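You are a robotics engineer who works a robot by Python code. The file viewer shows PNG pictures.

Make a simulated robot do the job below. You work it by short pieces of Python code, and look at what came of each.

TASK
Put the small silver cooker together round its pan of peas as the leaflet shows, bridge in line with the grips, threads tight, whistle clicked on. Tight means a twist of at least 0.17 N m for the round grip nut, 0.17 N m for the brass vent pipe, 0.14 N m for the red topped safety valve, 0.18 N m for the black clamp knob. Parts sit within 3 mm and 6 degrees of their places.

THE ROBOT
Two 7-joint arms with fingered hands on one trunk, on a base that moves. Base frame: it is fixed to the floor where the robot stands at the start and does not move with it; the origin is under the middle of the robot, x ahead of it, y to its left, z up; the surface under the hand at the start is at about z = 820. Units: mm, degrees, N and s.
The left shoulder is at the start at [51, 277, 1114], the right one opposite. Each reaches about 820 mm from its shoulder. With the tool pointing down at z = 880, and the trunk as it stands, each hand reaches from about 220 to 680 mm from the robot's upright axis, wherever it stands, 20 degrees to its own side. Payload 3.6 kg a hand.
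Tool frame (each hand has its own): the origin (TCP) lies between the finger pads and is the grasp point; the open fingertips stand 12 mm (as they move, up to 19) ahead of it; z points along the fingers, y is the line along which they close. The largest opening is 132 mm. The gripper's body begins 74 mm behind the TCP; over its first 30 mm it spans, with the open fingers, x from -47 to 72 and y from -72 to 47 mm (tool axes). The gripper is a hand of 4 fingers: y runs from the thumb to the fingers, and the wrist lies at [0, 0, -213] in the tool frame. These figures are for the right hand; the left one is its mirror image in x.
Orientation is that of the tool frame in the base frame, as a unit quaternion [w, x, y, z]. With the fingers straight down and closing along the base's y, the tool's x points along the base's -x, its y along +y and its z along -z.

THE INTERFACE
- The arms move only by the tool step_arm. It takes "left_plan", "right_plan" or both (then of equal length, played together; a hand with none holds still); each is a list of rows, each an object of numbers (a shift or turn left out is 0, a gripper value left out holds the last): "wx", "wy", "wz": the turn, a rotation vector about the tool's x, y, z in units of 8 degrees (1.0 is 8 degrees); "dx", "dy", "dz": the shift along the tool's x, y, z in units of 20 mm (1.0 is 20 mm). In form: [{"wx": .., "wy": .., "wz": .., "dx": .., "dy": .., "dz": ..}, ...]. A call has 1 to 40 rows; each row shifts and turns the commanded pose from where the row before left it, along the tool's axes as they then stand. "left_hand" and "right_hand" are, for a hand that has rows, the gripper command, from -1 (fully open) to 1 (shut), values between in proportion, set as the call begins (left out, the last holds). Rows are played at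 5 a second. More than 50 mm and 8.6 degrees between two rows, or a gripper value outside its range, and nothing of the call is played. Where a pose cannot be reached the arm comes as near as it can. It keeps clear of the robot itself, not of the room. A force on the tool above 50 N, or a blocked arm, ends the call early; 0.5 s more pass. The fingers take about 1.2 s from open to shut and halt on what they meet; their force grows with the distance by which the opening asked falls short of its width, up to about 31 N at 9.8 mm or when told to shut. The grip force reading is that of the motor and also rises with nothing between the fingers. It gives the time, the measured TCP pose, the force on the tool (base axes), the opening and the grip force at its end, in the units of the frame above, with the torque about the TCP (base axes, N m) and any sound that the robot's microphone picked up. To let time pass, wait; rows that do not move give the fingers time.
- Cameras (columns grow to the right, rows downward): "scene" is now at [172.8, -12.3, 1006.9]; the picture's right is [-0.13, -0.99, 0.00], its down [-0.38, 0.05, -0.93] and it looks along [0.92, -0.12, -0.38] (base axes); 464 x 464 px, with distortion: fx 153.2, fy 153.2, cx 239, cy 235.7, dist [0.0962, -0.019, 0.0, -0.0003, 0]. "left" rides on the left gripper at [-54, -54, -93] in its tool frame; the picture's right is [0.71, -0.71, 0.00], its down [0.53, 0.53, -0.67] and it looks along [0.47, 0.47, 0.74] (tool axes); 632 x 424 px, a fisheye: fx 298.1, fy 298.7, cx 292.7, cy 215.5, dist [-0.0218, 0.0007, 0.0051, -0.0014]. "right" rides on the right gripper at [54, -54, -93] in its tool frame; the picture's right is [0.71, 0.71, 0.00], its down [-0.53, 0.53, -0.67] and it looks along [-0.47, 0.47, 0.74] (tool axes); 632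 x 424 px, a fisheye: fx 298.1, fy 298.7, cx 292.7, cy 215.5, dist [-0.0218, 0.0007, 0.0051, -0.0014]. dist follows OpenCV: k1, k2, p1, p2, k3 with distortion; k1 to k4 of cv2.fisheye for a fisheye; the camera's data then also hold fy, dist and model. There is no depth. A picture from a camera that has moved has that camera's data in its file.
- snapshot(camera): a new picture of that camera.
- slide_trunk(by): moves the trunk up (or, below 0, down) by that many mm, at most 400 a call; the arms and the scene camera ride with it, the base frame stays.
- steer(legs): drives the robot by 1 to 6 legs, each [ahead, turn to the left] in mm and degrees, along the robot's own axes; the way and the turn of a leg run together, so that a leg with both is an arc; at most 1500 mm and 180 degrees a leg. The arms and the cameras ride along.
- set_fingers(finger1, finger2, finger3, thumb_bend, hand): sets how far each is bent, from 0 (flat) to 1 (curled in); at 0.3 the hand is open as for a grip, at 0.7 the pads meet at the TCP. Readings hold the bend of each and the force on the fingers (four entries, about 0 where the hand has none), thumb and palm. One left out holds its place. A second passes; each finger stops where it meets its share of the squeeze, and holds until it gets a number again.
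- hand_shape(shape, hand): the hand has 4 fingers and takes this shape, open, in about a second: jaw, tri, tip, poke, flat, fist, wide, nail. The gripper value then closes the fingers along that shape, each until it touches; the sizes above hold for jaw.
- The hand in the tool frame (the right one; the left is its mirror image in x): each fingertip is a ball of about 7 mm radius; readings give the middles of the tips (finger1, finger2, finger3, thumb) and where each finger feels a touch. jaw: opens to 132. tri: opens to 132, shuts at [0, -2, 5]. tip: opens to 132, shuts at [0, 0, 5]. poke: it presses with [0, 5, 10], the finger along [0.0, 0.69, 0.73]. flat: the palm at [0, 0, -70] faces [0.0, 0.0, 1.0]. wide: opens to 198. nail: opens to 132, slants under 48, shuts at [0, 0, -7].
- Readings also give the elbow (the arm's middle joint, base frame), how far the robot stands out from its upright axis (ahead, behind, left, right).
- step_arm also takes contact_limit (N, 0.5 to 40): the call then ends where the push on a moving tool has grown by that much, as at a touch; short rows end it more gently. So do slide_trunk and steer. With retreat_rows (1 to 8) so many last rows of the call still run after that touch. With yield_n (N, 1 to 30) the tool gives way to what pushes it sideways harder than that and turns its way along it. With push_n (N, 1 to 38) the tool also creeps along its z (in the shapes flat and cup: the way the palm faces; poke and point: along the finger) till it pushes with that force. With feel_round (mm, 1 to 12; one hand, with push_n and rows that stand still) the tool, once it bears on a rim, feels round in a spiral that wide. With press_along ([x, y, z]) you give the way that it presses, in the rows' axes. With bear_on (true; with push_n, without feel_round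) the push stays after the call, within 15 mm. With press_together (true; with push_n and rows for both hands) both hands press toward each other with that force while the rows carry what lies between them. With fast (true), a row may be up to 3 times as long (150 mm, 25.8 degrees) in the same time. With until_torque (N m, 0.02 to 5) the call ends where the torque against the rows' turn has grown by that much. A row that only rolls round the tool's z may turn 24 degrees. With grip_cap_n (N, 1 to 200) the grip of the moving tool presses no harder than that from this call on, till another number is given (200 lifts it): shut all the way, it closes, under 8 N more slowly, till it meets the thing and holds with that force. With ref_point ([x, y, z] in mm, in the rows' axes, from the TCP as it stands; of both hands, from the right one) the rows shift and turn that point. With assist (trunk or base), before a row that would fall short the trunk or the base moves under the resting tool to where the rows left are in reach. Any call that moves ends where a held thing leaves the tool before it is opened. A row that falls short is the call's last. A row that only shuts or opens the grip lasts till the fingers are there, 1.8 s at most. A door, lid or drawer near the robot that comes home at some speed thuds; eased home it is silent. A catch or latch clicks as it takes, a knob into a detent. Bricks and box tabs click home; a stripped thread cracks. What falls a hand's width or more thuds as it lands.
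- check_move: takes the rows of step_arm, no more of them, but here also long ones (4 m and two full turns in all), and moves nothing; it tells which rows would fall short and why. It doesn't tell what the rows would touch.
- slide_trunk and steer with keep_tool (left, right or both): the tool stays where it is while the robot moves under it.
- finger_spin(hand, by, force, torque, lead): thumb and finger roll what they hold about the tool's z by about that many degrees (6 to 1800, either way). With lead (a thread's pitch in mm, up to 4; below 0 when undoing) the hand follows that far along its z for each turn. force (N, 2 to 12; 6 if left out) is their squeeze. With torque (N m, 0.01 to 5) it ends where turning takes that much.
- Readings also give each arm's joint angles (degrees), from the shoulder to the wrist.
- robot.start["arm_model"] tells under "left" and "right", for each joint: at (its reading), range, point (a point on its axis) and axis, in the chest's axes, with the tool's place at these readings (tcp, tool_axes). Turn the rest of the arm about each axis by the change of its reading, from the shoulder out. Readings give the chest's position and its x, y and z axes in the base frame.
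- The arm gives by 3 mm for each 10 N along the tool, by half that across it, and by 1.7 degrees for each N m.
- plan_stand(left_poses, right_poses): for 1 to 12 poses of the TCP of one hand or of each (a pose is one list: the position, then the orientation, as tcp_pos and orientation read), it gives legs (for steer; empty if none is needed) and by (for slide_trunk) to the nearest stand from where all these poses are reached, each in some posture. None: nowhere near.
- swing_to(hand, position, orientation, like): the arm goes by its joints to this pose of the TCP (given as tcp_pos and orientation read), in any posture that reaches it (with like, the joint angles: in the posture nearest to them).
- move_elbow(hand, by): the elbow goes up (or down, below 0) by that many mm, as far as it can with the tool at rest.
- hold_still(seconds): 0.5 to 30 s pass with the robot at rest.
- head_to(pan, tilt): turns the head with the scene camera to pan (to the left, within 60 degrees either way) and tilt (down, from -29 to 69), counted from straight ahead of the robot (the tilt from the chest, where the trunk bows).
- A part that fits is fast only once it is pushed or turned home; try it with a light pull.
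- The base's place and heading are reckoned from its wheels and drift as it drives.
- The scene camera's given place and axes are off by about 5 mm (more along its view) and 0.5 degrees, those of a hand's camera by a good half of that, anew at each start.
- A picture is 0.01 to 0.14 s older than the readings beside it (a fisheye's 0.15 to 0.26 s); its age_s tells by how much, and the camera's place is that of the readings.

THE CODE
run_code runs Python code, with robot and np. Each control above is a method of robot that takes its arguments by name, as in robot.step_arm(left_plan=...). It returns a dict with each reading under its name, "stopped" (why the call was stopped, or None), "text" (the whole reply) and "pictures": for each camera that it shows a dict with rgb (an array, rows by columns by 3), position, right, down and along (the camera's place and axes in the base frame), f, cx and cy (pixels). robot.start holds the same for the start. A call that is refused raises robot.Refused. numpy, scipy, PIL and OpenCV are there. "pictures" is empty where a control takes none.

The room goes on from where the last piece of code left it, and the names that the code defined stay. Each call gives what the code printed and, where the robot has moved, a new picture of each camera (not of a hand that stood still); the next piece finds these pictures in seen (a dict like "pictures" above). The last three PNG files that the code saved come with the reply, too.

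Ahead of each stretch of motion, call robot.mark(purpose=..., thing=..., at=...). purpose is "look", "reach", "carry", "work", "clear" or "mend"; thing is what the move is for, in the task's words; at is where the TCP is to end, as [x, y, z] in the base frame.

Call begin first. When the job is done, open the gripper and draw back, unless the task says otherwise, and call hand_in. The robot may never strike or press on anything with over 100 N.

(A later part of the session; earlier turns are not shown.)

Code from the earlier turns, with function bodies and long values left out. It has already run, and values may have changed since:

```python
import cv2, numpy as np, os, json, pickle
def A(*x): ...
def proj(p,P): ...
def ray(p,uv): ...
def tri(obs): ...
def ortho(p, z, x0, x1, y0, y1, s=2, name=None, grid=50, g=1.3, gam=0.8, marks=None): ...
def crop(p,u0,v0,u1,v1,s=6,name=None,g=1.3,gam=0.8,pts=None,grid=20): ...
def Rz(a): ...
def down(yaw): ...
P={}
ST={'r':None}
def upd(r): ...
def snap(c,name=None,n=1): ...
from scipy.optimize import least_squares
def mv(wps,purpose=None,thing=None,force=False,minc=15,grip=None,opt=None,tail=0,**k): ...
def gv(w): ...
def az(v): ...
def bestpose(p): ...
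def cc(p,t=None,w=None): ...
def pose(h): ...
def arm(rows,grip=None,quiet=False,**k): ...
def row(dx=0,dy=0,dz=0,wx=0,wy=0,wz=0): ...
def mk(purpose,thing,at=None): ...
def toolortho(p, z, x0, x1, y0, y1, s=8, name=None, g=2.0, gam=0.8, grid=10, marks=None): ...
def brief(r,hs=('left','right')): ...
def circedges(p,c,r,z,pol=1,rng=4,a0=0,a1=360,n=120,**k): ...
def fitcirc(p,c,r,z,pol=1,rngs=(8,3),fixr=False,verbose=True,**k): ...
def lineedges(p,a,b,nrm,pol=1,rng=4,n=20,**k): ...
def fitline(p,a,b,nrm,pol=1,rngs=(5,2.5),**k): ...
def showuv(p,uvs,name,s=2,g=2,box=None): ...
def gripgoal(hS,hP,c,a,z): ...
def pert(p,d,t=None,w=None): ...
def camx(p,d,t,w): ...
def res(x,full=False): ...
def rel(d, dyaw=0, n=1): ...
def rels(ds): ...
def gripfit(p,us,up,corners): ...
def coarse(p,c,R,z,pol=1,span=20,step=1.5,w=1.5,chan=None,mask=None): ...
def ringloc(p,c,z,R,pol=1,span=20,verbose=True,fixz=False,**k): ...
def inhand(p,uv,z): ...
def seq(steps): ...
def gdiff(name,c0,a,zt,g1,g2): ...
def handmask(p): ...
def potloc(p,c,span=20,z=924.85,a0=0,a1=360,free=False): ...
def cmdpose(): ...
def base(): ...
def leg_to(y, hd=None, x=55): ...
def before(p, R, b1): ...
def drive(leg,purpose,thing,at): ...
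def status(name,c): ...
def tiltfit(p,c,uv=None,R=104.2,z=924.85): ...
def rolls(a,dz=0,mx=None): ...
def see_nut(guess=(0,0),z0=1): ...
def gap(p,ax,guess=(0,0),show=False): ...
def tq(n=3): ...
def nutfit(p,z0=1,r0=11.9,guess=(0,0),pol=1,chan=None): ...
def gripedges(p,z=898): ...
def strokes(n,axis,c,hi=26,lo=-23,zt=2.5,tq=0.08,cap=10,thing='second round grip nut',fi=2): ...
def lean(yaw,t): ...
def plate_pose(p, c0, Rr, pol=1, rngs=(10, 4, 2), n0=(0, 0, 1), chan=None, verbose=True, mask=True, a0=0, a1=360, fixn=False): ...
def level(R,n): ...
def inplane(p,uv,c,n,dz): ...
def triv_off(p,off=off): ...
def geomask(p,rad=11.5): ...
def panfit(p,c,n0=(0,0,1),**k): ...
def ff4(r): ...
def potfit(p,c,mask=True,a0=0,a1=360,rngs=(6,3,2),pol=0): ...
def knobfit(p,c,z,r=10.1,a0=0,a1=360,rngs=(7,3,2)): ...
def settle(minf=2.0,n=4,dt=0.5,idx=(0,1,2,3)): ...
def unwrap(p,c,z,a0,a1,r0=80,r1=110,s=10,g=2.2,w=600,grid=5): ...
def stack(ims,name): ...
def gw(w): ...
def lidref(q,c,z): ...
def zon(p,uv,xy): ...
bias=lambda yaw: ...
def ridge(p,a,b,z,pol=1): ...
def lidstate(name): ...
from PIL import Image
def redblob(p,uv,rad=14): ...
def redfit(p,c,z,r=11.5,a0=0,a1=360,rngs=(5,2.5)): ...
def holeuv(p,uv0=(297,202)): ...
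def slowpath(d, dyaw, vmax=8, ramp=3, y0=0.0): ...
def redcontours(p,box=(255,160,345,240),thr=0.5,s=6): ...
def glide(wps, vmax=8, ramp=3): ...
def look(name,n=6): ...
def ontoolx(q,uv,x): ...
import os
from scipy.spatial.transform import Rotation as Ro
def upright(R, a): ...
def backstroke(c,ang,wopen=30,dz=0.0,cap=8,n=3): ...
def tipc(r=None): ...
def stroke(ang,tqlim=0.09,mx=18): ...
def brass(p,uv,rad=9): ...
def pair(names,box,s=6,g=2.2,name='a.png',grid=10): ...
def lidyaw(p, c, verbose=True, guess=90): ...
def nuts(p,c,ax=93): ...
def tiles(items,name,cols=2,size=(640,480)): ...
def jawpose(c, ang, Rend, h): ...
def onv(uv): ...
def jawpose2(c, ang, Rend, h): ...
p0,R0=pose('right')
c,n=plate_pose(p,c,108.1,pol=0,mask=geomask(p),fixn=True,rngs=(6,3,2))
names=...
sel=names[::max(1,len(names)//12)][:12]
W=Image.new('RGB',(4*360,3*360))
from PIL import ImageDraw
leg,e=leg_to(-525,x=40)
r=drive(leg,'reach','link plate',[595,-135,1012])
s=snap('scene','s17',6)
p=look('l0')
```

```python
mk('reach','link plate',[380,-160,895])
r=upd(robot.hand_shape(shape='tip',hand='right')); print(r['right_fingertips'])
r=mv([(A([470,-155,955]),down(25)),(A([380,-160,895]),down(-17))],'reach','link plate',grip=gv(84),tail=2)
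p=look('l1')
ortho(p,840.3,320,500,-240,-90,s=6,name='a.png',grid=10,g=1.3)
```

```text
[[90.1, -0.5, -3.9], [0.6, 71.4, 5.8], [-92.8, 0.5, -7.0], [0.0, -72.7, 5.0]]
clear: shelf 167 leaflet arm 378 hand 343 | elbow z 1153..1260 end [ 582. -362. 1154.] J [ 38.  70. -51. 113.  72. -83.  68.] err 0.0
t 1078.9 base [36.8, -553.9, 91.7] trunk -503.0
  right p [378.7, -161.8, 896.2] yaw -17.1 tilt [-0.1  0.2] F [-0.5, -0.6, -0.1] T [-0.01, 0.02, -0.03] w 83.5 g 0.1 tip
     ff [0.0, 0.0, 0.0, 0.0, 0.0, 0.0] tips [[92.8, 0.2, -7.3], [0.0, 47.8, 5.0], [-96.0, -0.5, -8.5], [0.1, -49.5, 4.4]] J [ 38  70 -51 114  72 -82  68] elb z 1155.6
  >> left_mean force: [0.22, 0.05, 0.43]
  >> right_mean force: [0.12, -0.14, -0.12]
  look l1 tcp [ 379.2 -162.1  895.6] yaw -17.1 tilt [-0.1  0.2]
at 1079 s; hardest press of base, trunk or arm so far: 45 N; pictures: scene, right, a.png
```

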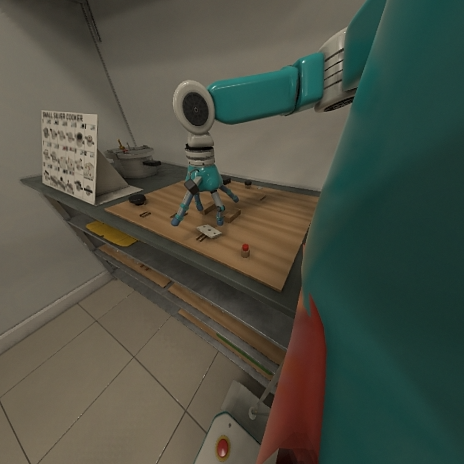

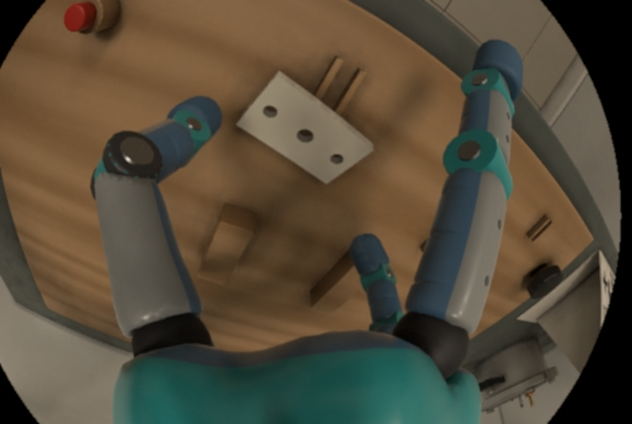

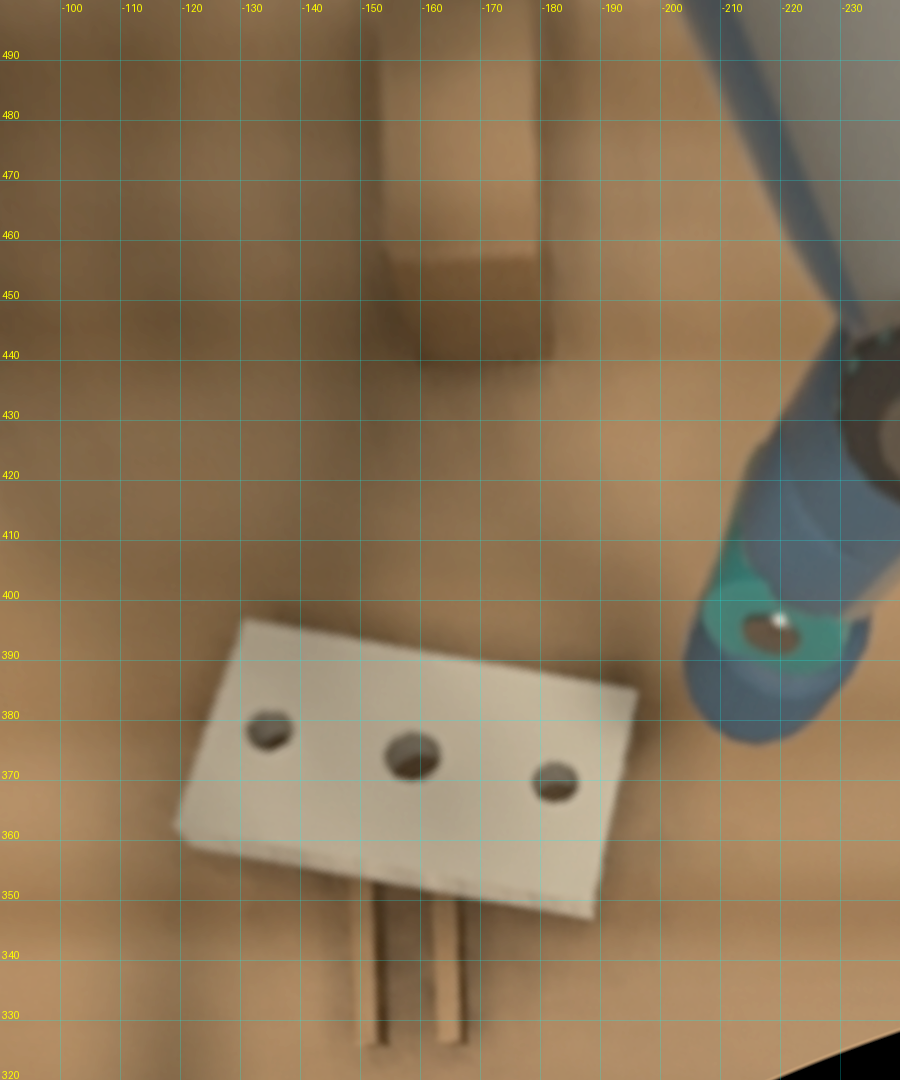

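```python
print({k:v for k,v in ST['r'].items() if 'bend' in k})
yw=-20.0
tgt=A([373.3,-158.5,0])+bias(yw); tgt[2]=851
mk('reach','link plate',[tgt[0],tgt[1],843])
r=arm(glide([(tgt+A([0,0,14]),down(yw)),(tgt,down(yw))],vmax=9,ramp=2),quiet=True,contact_limit=4); print(r['stopped'])
r=arm([row(dz=1.5)]*4+[row(dz=1.0)]*6,contact_limit=1.5)
p=look('l2')
toolortho(p,p['tp'][2]-840.3,-45,45,-55,55,s=9,name='a.png',g=1.4,grid=5)
```

```text
{'left_bend': [0.3, 0.3, 0.3, 0.3], 'right_bend': [0.08, 0.45, 0.06, 0.45]}
None
t 1083.1 base [36.8, -553.9, 91.7] trunk -503.0
  right p [375.1, -157.8, 842.3] yaw -19.9 tilt [ 0.1 -0.2] F [-0.5, 0.6, 2.0] T [0.09, -0.05, -0.03] w 83.6 g 0.0 tip
     ff [0.0, 2.2, 0.0, 0.0, 0.0, 0.0] tips [[92.8, 0.2, -7.3], [0.0, 47.8, 5.0], [-96.0, -0.5, -8.5], [0.1, -49.5, 4.4]] J [ 35  65 -54 108  67 -79  69] elb z 1121.4
  >> right_touch: [-, [-0.3, 49.8, 12.8], -, -]
  >> stopped in row 6 (right hand): the force on the tool changed by as much as was asked; the commanded pose now lies on the row's line, as far along as the tool got
  look l2 tcp [ 374.7 -157.6  842.8] yaw -19.9 tilt [ 0.1 -0.2]
at 1083 s; hardest press of base, trunk or arm so far: 45 N; pictures: scene, right, a.png
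```

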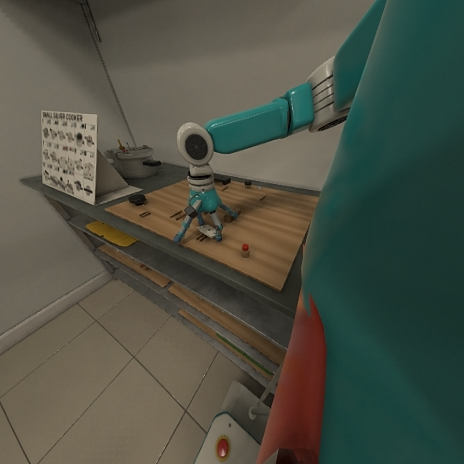

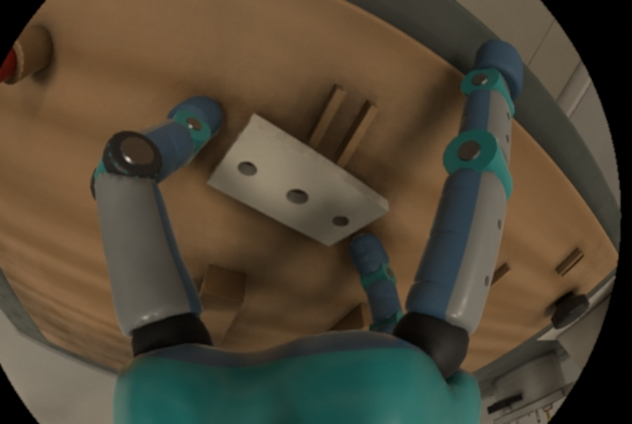

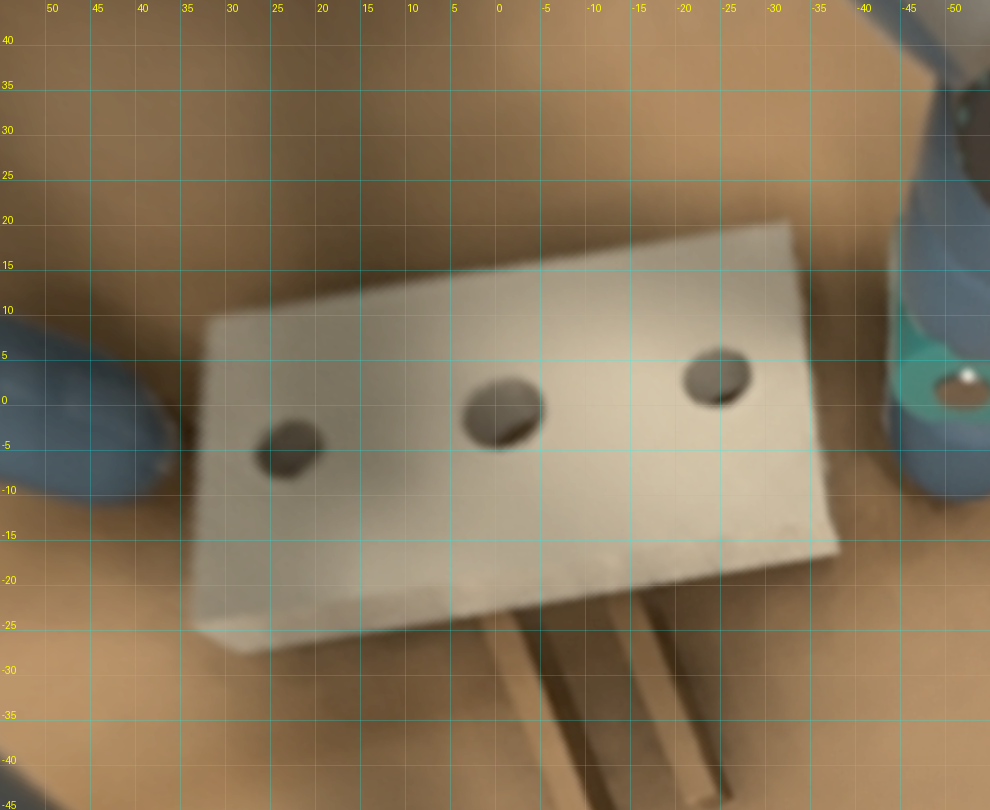

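```python
r=arm([row(dx=0.5,dz=-0.8),row(),row(),row()],grip=1,grip_cap_n=5,quiet=True)
r=settle(2,n=4,idx=(1,3)); brief(r,'right')
p=look('l3')
toolortho(p,p['tp'][2]-840.3,-45,45,-55,55,s=9,name='a.png',g=1.4,grid=5)
```

```text
t 1086.0 ff [0.1 4.3 2.  4.4] w 64.4 g 5.0 F [0.28, -1.6, 0.7] tips [[79.8, -0.4, 1.0], [0.0, 38.4, 4.6], [-86.0, 0.3, -1.0], [0.0, -39.3, 5.3]]
t 1086.0 base [36.8, -553.9, 91.7] trunk -503.0
  right p [374.8, -157.4, 844.7] yaw -19.9 tilt [ 0.1 -0.4] F [-0.9, -1.9, 0.7] T [0.02, -0.06, -0.14] w 64.4 g 5.0 tip
     ff [0.1, 4.3, 2.0, 0.0, 4.4, 0.0] tips [[79.8, -0.4, 1.0], [0.0, 38.4, 4.6], [-86.0, 0.3, -1.0], [0.0, -39.3, 5.3]] J [ 36  64 -54 108  67 -80  69] elb z 1124.7
  >> left_mean force: [-0.01, 0.36, 0.33]
  >> right_mean force: [0.28, -1.6, 0.7]
  >> right_touch: [-, [-1.2, 34.2, 4.8], [-77.8, 5.2, -6.5], [1.0, -33.8, 4.7]]
  look l3 tcp [ 374.7 -157.6  844.6] yaw -20.0 tilt [ 0.1 -0.4]
at 1086 s; hardest press of base, trunk or arm so far: 45 N; pictures: scene, right, a.png
```

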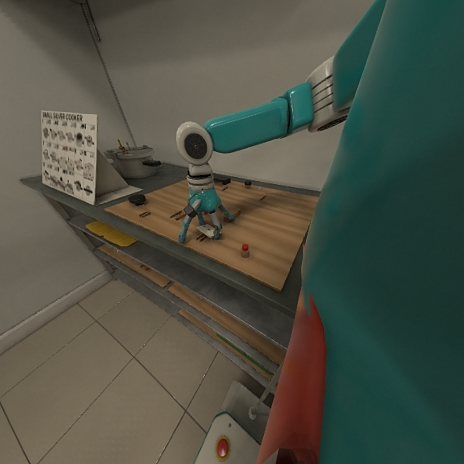

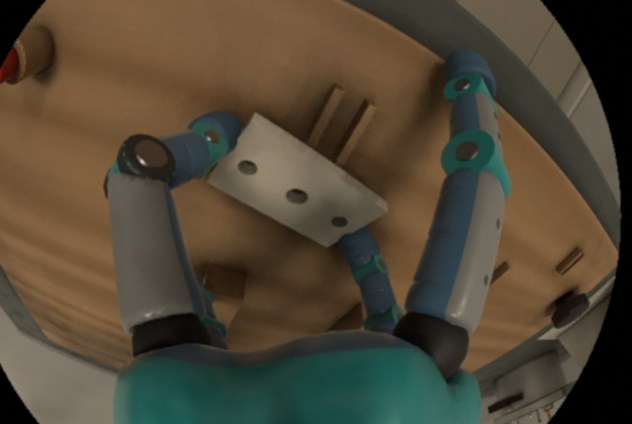

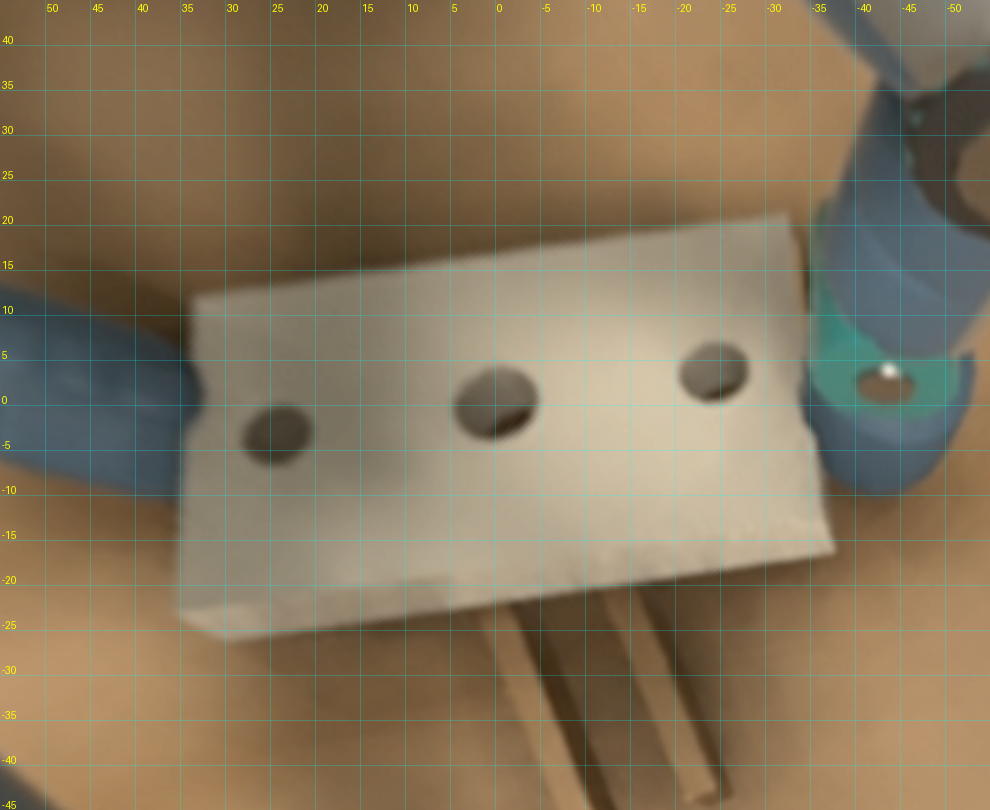

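```python
mk('carry','link plate',[348,-157,845])
r=arm(seq([(-0.5,-0.5,2),(-2,0,3),(-4,0.3,3),(-6,0.3,1),(-7,0.3,0),(-5,0.2,0),(-2.5,0,0)])+[row()],contact_limit=6)
p=look('l4')
toolortho(p,2.3,-45,45,-55,55,s=9,name='a.png',g=1.4,grid=5)
```

```text
t 1088.0 base [36.8, -553.9, 91.7] trunk -503.0
  right p [347.9, -156.3, 854.8] yaw -19.8 tilt [ 0.1 -0.4] F [-0.6, 0.6, -0.4] T [0.0, 0.04, 0.0] w 64.4 g 5.3 tip
     ff [0.0, 4.3, 0.1, 0.1, 4.4, 0.0] tips [[80.2, 0.3, 2.0], [0.0, 38.4, 4.6], [-84.0, -0.7, -0.8], [0.0, -39.3, 5.3]] J [ 38  62 -54 110  66 -82  73] elb z 1115.1
  >> right_touch: [-, [-1.4, 33.6, 5.5], -, [0.5, -33.5, 4.7]]
  look l4 tcp [ 347.2 -156.   854.1] yaw -19.8 tilt [-0.  -0.3]
at 1088 s; hardest press of base, trunk or arm so far: 45 N; pictures: scene, right, a.png
```

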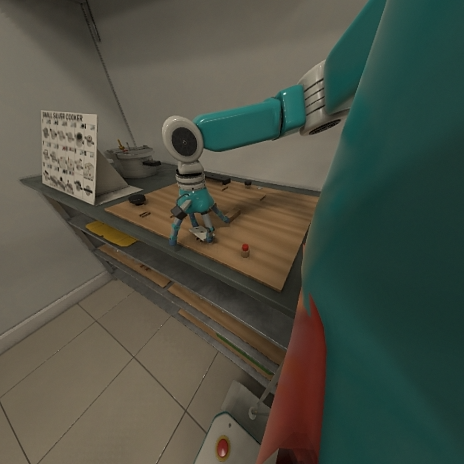

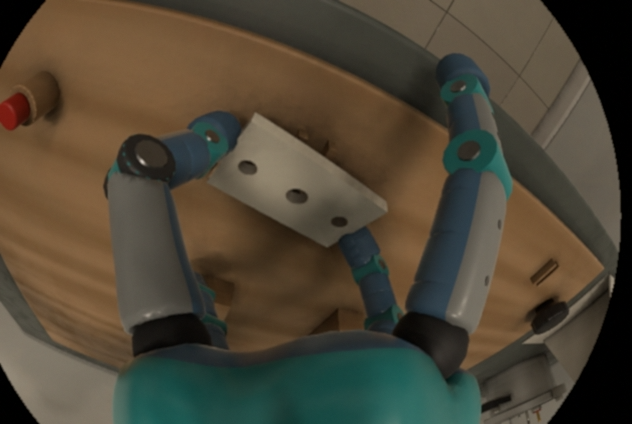

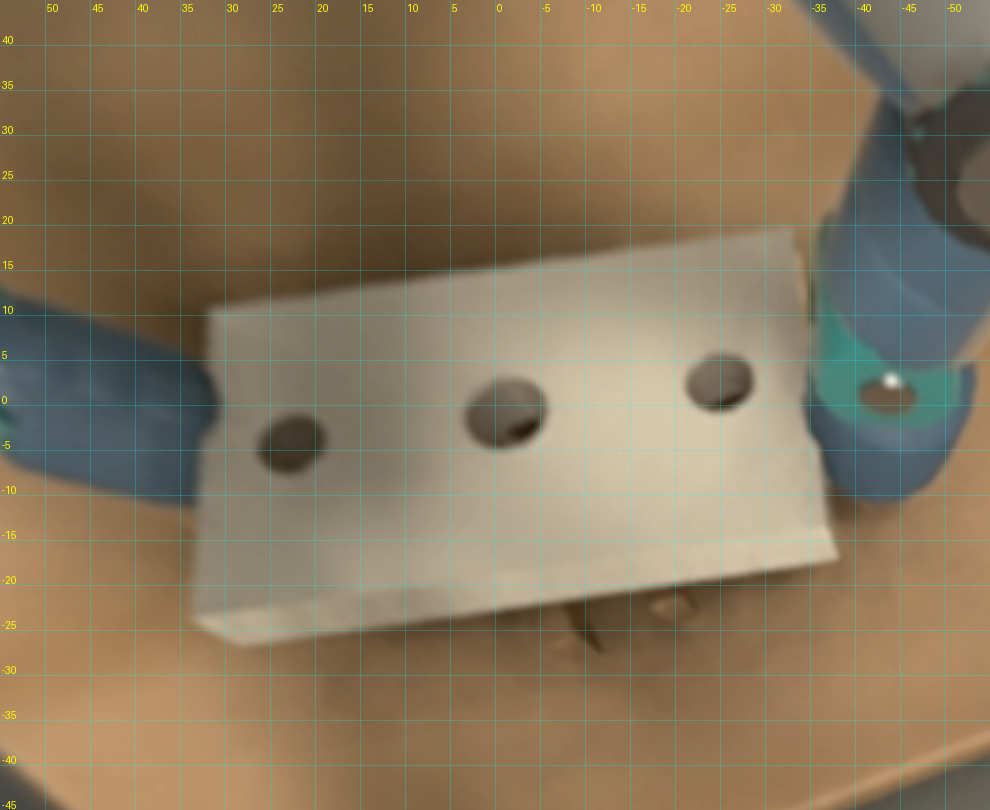

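```python
r=arm([row(dz=1.5)]*2+[row(dz=0.9)]*8,contact_limit=4.5)
r=upd(robot.hold_still(seconds=0.5)); print(r['right_mean force'])
p=look('l5')
toolortho(p,2.3,-45,45,-55,55,s=9,name='a.png',g=1.4,grid=5)
```

```text
t 1090.8 base [36.8, -553.9, 91.7] trunk -503.0
  right p [347.4, -156.7, 844.2] yaw -19.9 tilt [ 0.2 -0.3] F [-0.3, 0.6, 2.7] T [0.03, -0.01, 0.02] w 64.5 g 4.7 tip
     ff [0.0, 5.0, 0.0, 0.0, 4.8, 0.0] tips [[80.2, 0.3, 2.0], [0.0, 38.4, 4.6], [-84.0, -0.7, -0.8], [0.0, -39.3, 5.3]] J [ 37  61 -54 109  65 -82  73] elb z 1113.2
  >> right_touch: [-, [-0.8, 33.8, 5.7], -, [1.4, -34.8, 4.8]]
  >> stopped in row 10 (right hand): the force on the tool changed by as much as was asked; the commanded pose now lies on the row's line, as far along as the tool got
[-0.83, 0.6, 2.85]
  look l5 tcp [ 347.2 -156.2  844.8] yaw -19.9 tilt [ 0.1 -0.2]
at 1091 s; hardest press of base, trunk or arm so far: 45 N; pictures: scene, right, a.png
```

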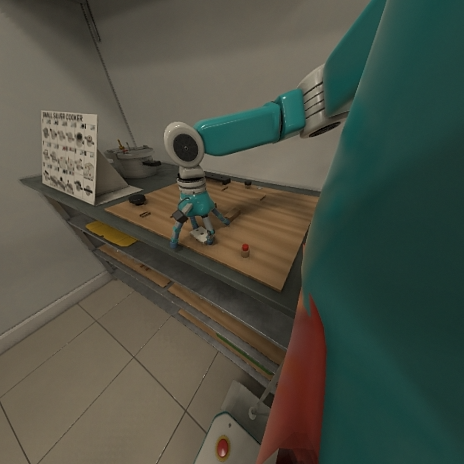

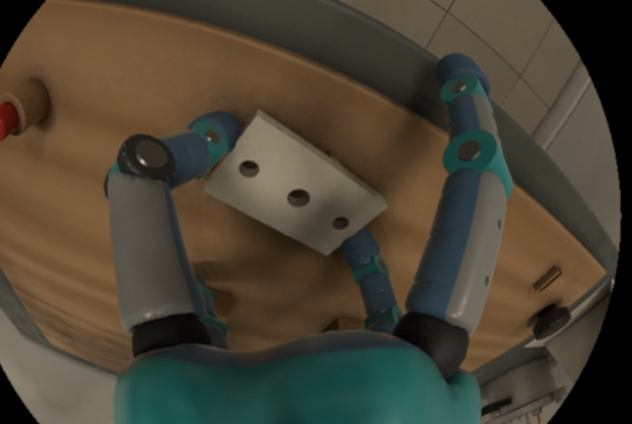

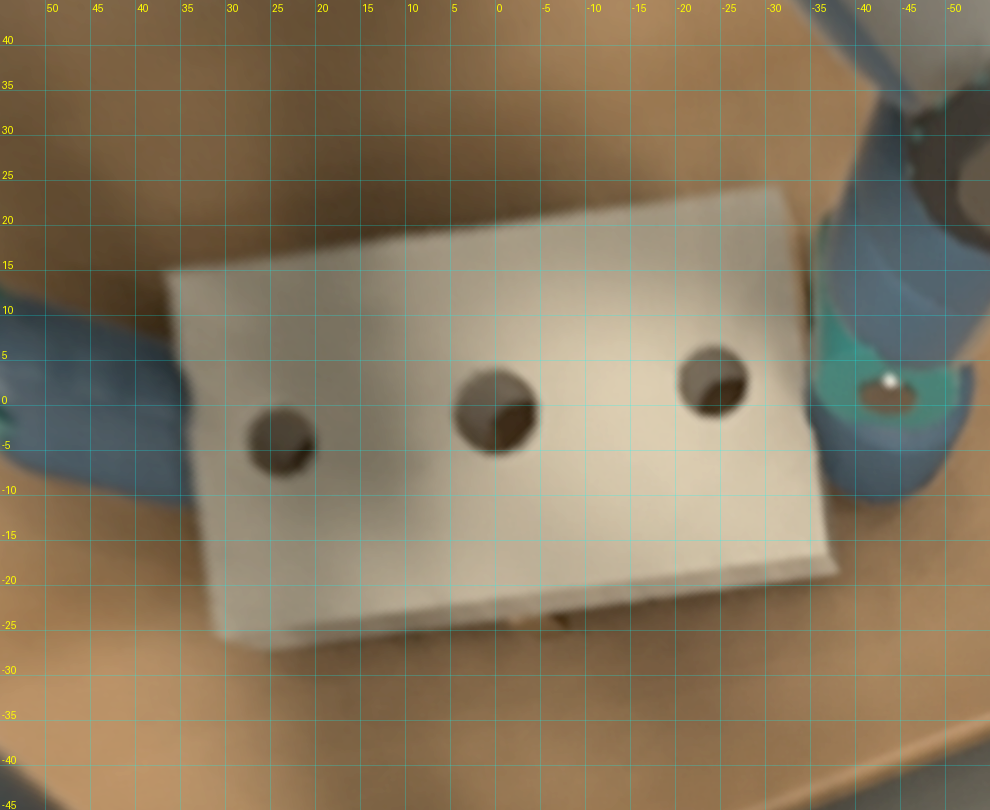

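```python
r=arm([row()]*2,grip=1,grip_cap_n=8,quiet=True); r=settle(6,n=2,idx=(1,3))
mk('carry','link plate',[360,-157,880])
r=arm(seq([(0,0,2),(0,0,4),(1,0,6),(3,0,8),(4,0,8),(5,0,8)])+[row()]*2,contact_limit=6)
p=look('l6')
toolortho(p,1.3,-45,45,-55,55,s=9,name='a.png',g=1.4,grid=5)
```

```text
t 1092.5 ff [0.1 7.2 0.  7.5] w 63.5 g 8.2 F [-0.29, -0.33, 2.8] tips [[75.8, -0.1, 4.1], [0.0, 38.4, 4.6], [-84.7, -0.3, 0.1], [0.4, -38.3, 5.6]]
t 1094.9 base [36.8, -553.9, 91.7] trunk -503.0
  right p [360.2, -157.5, 880.6] yaw -20.0 tilt [ 0.  -0.5] F [0.1, 1.0, 0.8] T [0.02, -0.01, -0.04] w 63.4 g 8.0 tip
     ff [0.0, 7.1, 0.2, 0.0, 7.1, 0.1] tips [[75.8, -0.1, 4.1], [0.0, 38.4, 4.6], [-84.7, -0.3, 0.1], [0.4, -38.3, 5.6]] J [ 38  65 -52 112  70 -84  72] elb z 1135.6
  >> left_mean force: [0.36, 0.01, -0.27]
  >> right_mean force: [0.15, 0.38, -0.15]
  >> right_touch: [-, [-1.2, 35.0, 4.9], -, [1.6, -33.6, 4.9]]
  look l6 tcp [ 359.4 -157.3  880.5] yaw -19.9 tilt [-0.  -0.4]
at 1095 s; hardest press of base, trunk or arm so far: 45 N; pictures: scene, right, a.png
```

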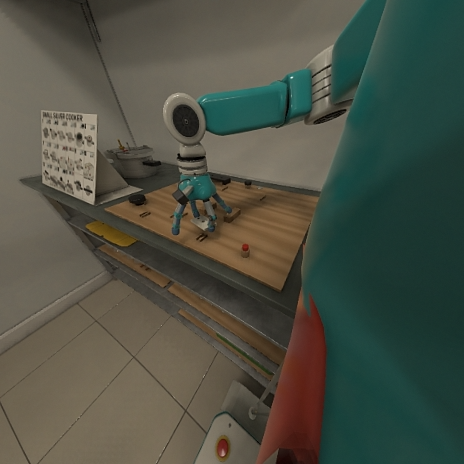

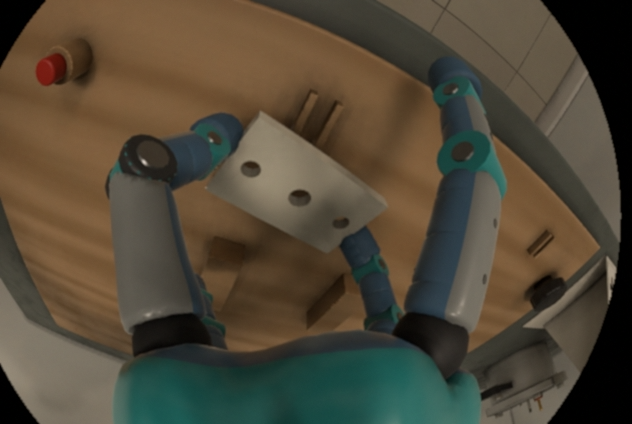

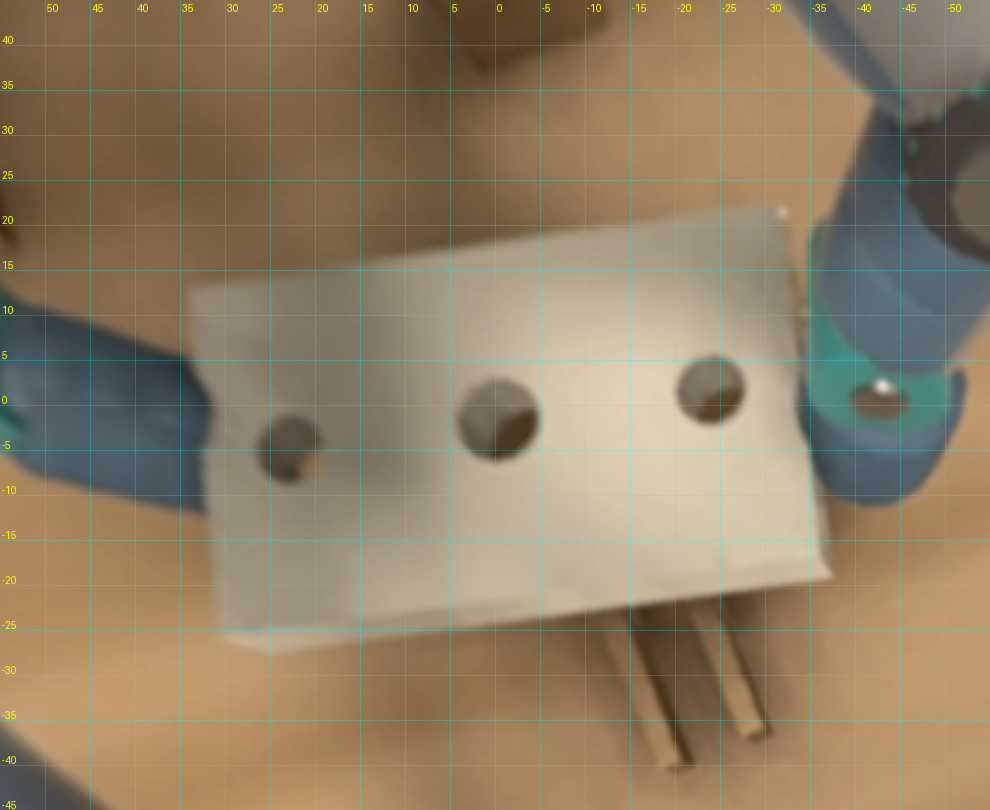

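```python
from scipy.ndimage import map_coordinates, gaussian_filter1d
def edgesearch(p,X,N,rng,pol=0):
    # X,N in base frame; returns offsets along N (mm) of the strongest colour edge, and strength
    t=np.arange(-rng,rng+1e-6,0.1); Q=X[:,None,:]+t[None,:,None]*N[:,None,:]
    uv=proj(p,Q.reshape(-1,3)).reshape(len(X),len(t),2)
    I=np.stack([map_coordinates(p['rgb'][...,k].astype(float),[uv[...,1],uv[...,0]],order=1,mode='nearest') for k in range(3)],-1)
    G=gaussian_filter1d(I,2.5,axis=1,order=1,mode='nearest')
    g=np.linalg.norm(G,axis=2) if pol==0 else np.maximum(pol*G.sum(2),0)
    i=g.argmax(1); ok=(i>1)&(i<len(t)-2)&(uv[np.arange(len(X)),i,0]>1)&(uv[np.arange(len(X)),i,0]<p['rgb'].shape[1]-2)&(uv[np.arange(len(X)),i,1]>1)&(uv[np.arange(len(X)),i,1]<p['rgb'].shape[0]-2)
    return uv[np.arange(len(X)),i],ok&(g.max(1)>0.15),g.max(1)
def fitmodel(p,M,Nn,t0,R0,rngs=(2.5,1.2,0.8),fix=None,pols=None):
    # M,Nn: model points/normals (object frame); t0,R0: object pose in base. fix: indices of rotvec (object axes) to hold
    t,R=A(t0).copy(),R0.copy()
    for rng in rngs:
        X=t+M@R.T; N=Nn@R.T
        uv,ok,g=edgesearch(p,X,N,rng)
        T=np.cross(N,R[:,2]); du=proj(p,X+0.3*T)-proj(p,X-0.3*T); nn=np.c_[du[:,1],-du[:,0]]; nn/=np.linalg.norm(nn,axis=1)[:,None]
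        def f(x):
            R2=R@Ro.from_rotvec(x[3:]).as_matrix(); e=((proj(p,t+x[:3]+M@R2.T)-uv)*nn).sum(1)[ok]
            return np.r_[e,[x[3+k]*1e4 for k in (fix or [])]]
        s=least_squares(f,np.zeros(6),loss='cauchy',f_scale=0.4,x_scale=[1,1,1,.02,.02,.02])
        t=t+s.x[:3]; R=R@Ro.from_rotvec(s.x[3:]).as_matrix()
    return t,R,np.median(abs(s.fun)),ok.sum()
def circ(cx,cy,r,n=24,z=0,a0=0,a1=360):
    a=np.radians(np.linspace(a0,a1,n,endpoint=(a1-a0)<360)); N=np.c_[np.cos(a),np.sin(a),0*a]; return A([cx,cy,z])+r*N,N
def line(p0,p1,nrm,n=14):
    s=np.linspace(0,1,n)[:,None]; return A(p0)*(1-s)+A(p1)*s,np.tile(A(nrm),(n,1))
def linkmodel(L=34,W=20,rh=3.8,rc=4.7):
    parts=[circ(0,0,rc),circ(0,24,rh),circ(0,-24,rh),line([-W,-L+2,0],[-W,L-2,0],[-1,0,0],24),line([W,-L+2,6],[W,L-8,6],[1,0,0],20),
           line([-W+2,L,0],[-10,L,0],[0,1,0],6),line([5,L,0],[W-2,L,0],[0,1,0],8),line([-W+2,-L,0],[-10,-L,0],[0,-1,0],6),line([8,-L,0],[W-4,-L,0],[0,-1,0],6)]
    return np.vstack([a for a,b in parts]),np.vstack([b for a,b in parts])
LM,LN=linkmodel()
def linkpose(p,t0=(1.6,-0.3,2.0),yaw0=-8,show=None):
    t,R,e,n=fitmodel(p,LM,LN,p['tp']+p['tR']@A(t0),p['tR']@Rz(yaw0))
    tt=p['tR'].T@(t-p['tp']); Rt=p['tR'].T@R
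    print('  link in tool',tt.round(2),'rot',np.degrees(Ro.from_matrix(Rt).as_rotvec()).round(2),'err %.2f n %d'%(e,n),'| base',t.round(1),'tilt',(R[:2,2]*57.3).round(1),'axis %.1f'%az(R[:,1]))
    if show: crop(p,190,95,400,270,s=5,name=show,g=1.4,pts=proj(p,t+LM@R.T))
    return tt,Rt
print(Rz(-8))
linkpose(P['l5']); lt,lR=linkpose(P['l6'],show='a.png')
```

```text
[[ 0.99  0.14  0.  ]
 [-0.14  0.99 -0.  ]
 [-0.    0.    1.  ]]
  link in tool [ 2.1  -1.45 -0.07] rot [ 1.35 -0.21 -7.11] err 0.18 n 142 | base [ 344.7 -156.8  844.8] tilt [-0.1 -1.6] axis 77.2
  link in tool [ 1.95 -0.65  0.83] rot [ 2.21  1.9  -6.7 ] err 0.17 n 142 | base [ 357.3 -157.3  879.6] tilt [-2.4 -2. ] axis 76.8
Traceback (most recent call last):
  File "code348", line 40, in <module>
    linkpose(P['l5']); lt,lR=linkpose(P['l6'],show='a.png')
                             ~~~~~~~~^^^^^^^^^^^^^^^^^^^^^^
  File "code348", line 37, in linkpose
    if show: crop(p,190,95,400,270,s=5,name=show,g=1.4,pts=proj(p,t+LM@R.T))
             ~~~~^^^^^^^^^^^^^^^^^^^^^^^^^^^^^^^^^^^^^^^^^^^^^^^^^^^^^^^^^^^
ValueError: cannot reshape array of size 284 into shape (3)
at 1095 s; hardest press of base, trunk or arm so far: 45 N; pictures: none, as the robot has not moved
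```

```python
def linkpose(p,t0=(1.9,-0.6,1.0),yaw0=-7,show=None):
    t,R,e,n=fitmodel(p,LM,LN,p['tp']+p['tR']@A(t0),p['tR']@Rz(yaw0))
    tt=p['tR'].T@(t-p['tp']); Rt=p['tR'].T@R
    print('  link in tool',tt.round(2),'rot',np.degrees(Ro.from_matrix(Rt).as_rotvec()).round(2),'err %.2f n %d'%(e,n),'| base',t.round(1),'tilt',(R[:2,2]*57.3).round(1),'axis %.1f'%az(R[:,1]))
    if show: crop(p,190,95,400,270,s=6,name=show,g=1.4,pts=t+LM@R.T,grid=1000)
    return tt,Rt
lt,lR=linkpose(P['l6'],show='a.png')
```

```text
link in tool [ 1.96 -0.66  0.8 ] rot [ 2.25  1.93 -6.7 ] err 0.17 n 142 | base [ 357.3 -157.3  879.6] tilt [-2.5 -2. ] axis 76.8
at 1095 s; hardest press of base, trunk or arm so far: 45 N; pictures: a.png
```

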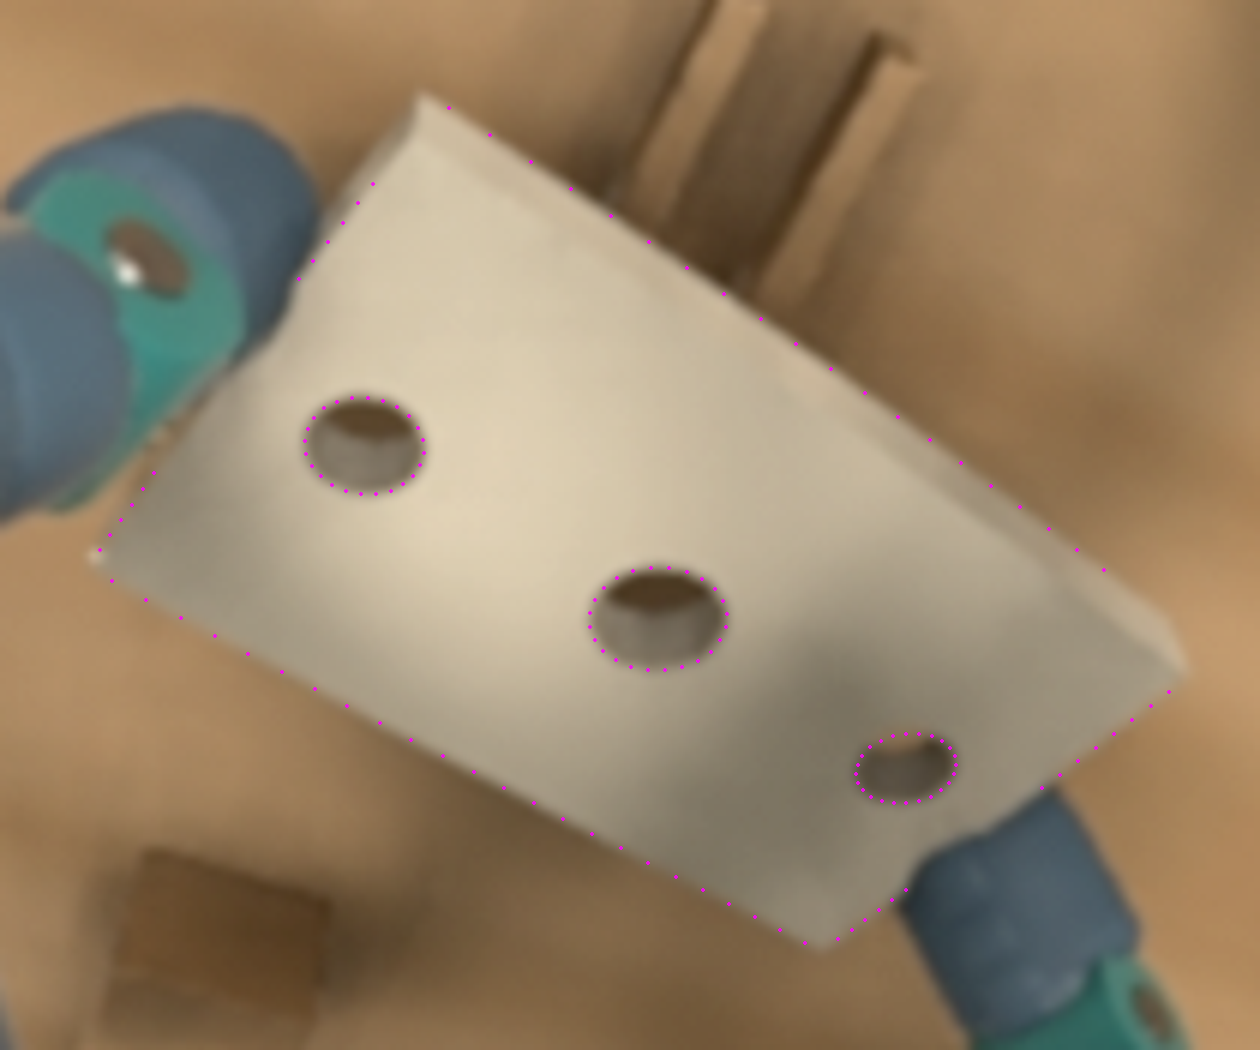

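```python
def onyt(p,uv,y):
    o=p['tR'].T@(p['position']-p['tp']); d=p['tR'].T@A(ray(p,A(uv,dtype=float) if False else np.array(uv,float))).reshape(-1,3)[-1]
    return (o+d*(y-o[1])/d[1]).round(1)
for nm,pts in [('l6',[(452,89),(464,152),(430,330)]),('l4',[(459,87),(470,151)]),('l2',[(480,81),(470,151)])]:
    for y in (-7,-9): print(nm,y,[onyt(P[nm],uv,y) for uv in pts])
# finger plane view: rectify plane y=0
def planeview(p,name,y=0,x0=-110,x1=110,z0=-80,z1=25,s=5):
    xs=np.arange(x0,x1,1/s); zs=np.arange(z0,z1,1/s); X,Z=np.meshgrid(xs,zs)
    Q=np.stack([X,0*X+y,Z],-1).reshape(-1,3)@p['tR'].T+p['tp']; uv=proj(p,Q).reshape(*X.shape,2).astype('float32')
    import cv2
    im=cv2.remap(p['rgb'].astype('uint8'),uv[...,0],uv[...,1],cv2.INTER_CUBIC); im=Image.fromarray(np.clip(im*1.5,0,255).astype('uint8')); d=ImageDraw.Draw(im)
    for x in range(x0,x1,10): d.line([((x-x0)*s,0),((x-x0)*s,im.size[1])],fill=(0,200,200)); d.text(((x-x0)*s+2,2),str(x),fill='yellow')
    for z in range(z0,z1,10): d.line([(0,(z-z0)*s),(im.size[0],(z-z0)*s)],fill=(0,200,200)); d.text((2,(z-z0)*s+2),str(z),fill='yellow')
    im.save(name)
planeview(P['l6'],'a.png',y=-4,x0=0,x1=120,s=8); planeview(P['l2'],'b.png',y=-4,x0=0,x1=120,s=8)
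print(ST['r']['right_bend'])
```

```text
l6 -7 [array([ 72.9,  -7. , -13.8]), array([ 61.6,  -7. , -39.9]), array([ 38.6,  -7. , -74.5])]
l6 -9 [array([ 72.1,  -9. , -17.1]), array([ 61.3,  -9. , -42.2]), array([ 39.2,  -9. , -75.3])]
l4 -7 [array([ 74.9,  -7. , -15.3]), array([ 63. ,  -7. , -40.9])]
l4 -9 [array([ 74. ,  -9. , -18.6]), array([ 62.6,  -9. , -43.1])]
l2 -7 [array([ 80.9,  -7. , -19.6]), array([ 63. ,  -7. , -40.9])]
l2 -9 [array([ 79.8,  -9. , -22.6]), array([ 62.6,  -9. , -43.1])]
[0.27, 0.5, 0.17, 0.51]
at 1095 s; hardest press of base, trunk or arm so far: 45 N; pictures: a.png, b.png
```

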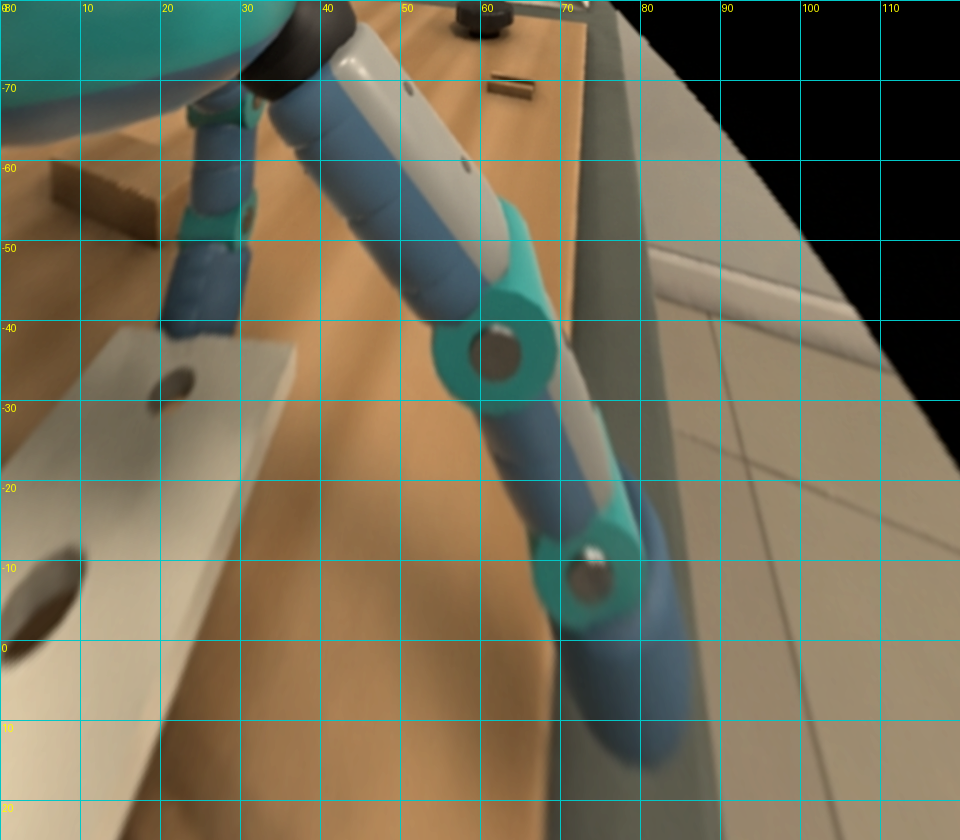

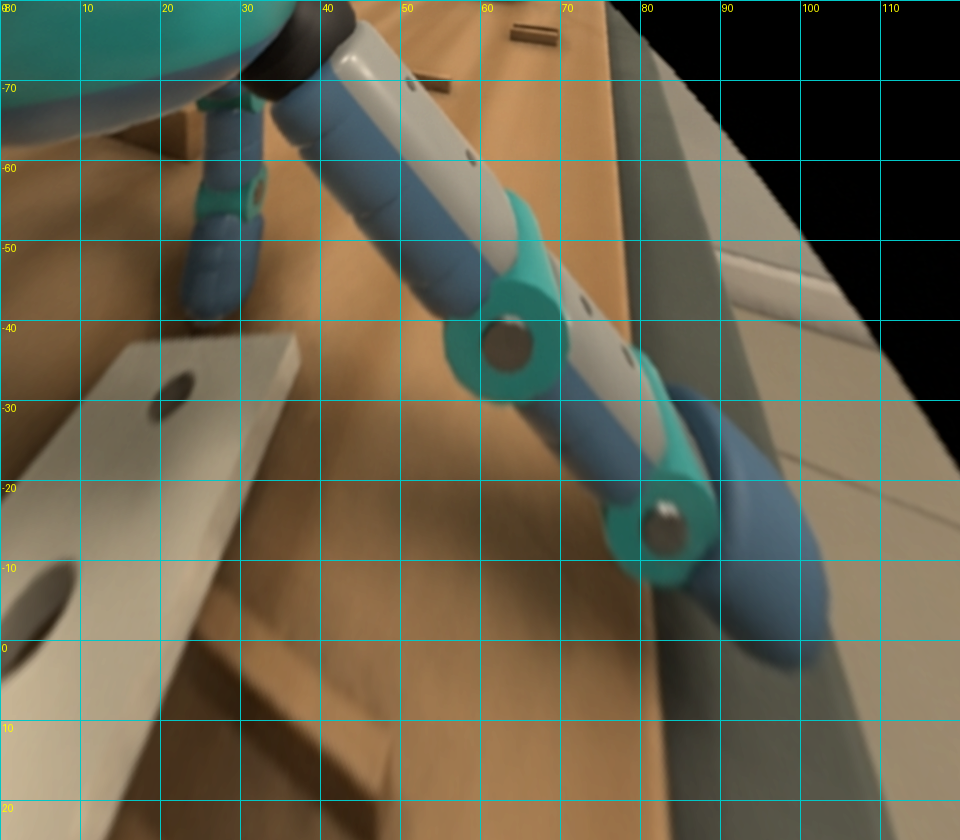

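```python
mk('carry','link plate',[605,-160,1005])
rows=glide([(A([400,-158,925]),down(-10)),(A([520,-160,985]),down(50)),(A([605,-160,1005]),down(89))],vmax=15,ramp=3); print(len(rows))
r=arm(rows)
leg,e=leg_to(175,x=40); print(leg,e)
```

```text
22
t 1099.7 base [36.8, -553.9, 91.7] trunk -503.0
  right p [607.0, -159.8, 1005.1] yaw 88.9 tilt [0.2 0.3] F [-1.1, -0.5, -0.2] T [0.03, 0.0, -0.01] w 63.4 g 7.9 tip
     ff [0.0, 7.0, 0.0, 0.1, 7.2, 0.0] tips [[75.8, -0.1, 4.1], [0.0, 38.4, 4.6], [-84.7, -0.3, 0.1], [0.4, -38.3, 5.6]] J [ 32  96 -40  93  97 -80 -80] elb z 1268.8
  >> right_touch: [-, [0.3, 35.0, 5.1], -, [-0.1, -34.4, 4.6]]
[728.9, -2.9000000000000057] [ 33.62 174.99  88.8 ]
at 1100 s; hardest press of base, trunk or arm so far: 45 N; pictures: scene, right
```

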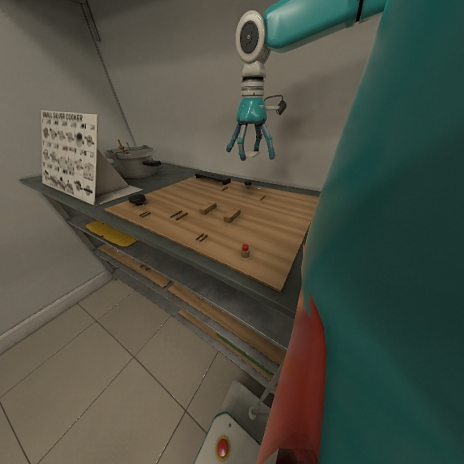

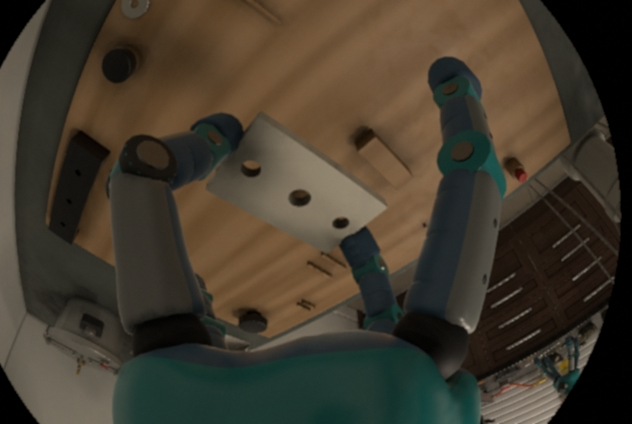

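```python
r=drive([730,-2.3],'carry','link plate',[620,545,1005])
upd(robot.hold_still(seconds=0.5)); p=look('l7')
lt,lR=linkpose(p)
c,n=plate_pose(p,A([626,568,935.5]),108.1,pol=0,mask=geomask(p),fixn=True,rngs=(16,6,2))
ortho(p,c[2]+3,490,770,430,710,s=3.8,name='a.png',grid=20,g=2.2)
```

```text
t 1103.7 base [19.9, 164.5, 91.3] trunk -503.0
  right p [592.0, 555.9, 1005.9] yaw 88.4 tilt [0.1 0.2] F [0.1, -0.6, -0.1] T [0.02, -0.01, 0.0] w 63.4 g 8.3 tip
     ff [0.0, 7.0, 0.0, 0.0, 7.2, 0.1] tips [[75.8, -0.1, 4.1], [0.0, 38.4, 4.6], [-84.7, -0.3, 0.1], [0.4, -38.3, 5.6]] J [ 32  96 -40  93  97 -80 -80] elb z 1267.4
  >> right_touch: [-, [-0.2, 35.3, 4.8], -, [-0.8, -34.1, 5.2]]
  look l7 tcp [ 592.1  555.8 1005.1] yaw 88.4 tilt [0.  0.2]
  link in tool [ 1.88 -0.62  0.98] rot [ 1.97  1.56 -6.64] err 0.18 n 142 | base [ 592.6  553.9 1004.1] tilt [ 2.  -1.3] axis -174.9
  disc centre [618.99 563.45 933.06] tilt [ 0. -0.] n 30 med 0.34 | in tool [ -8.11 -26.67  72.04]
at 1104 s; hardest press of base, trunk or arm so far: 45 N; pictures: scene, right, left, a.png
```

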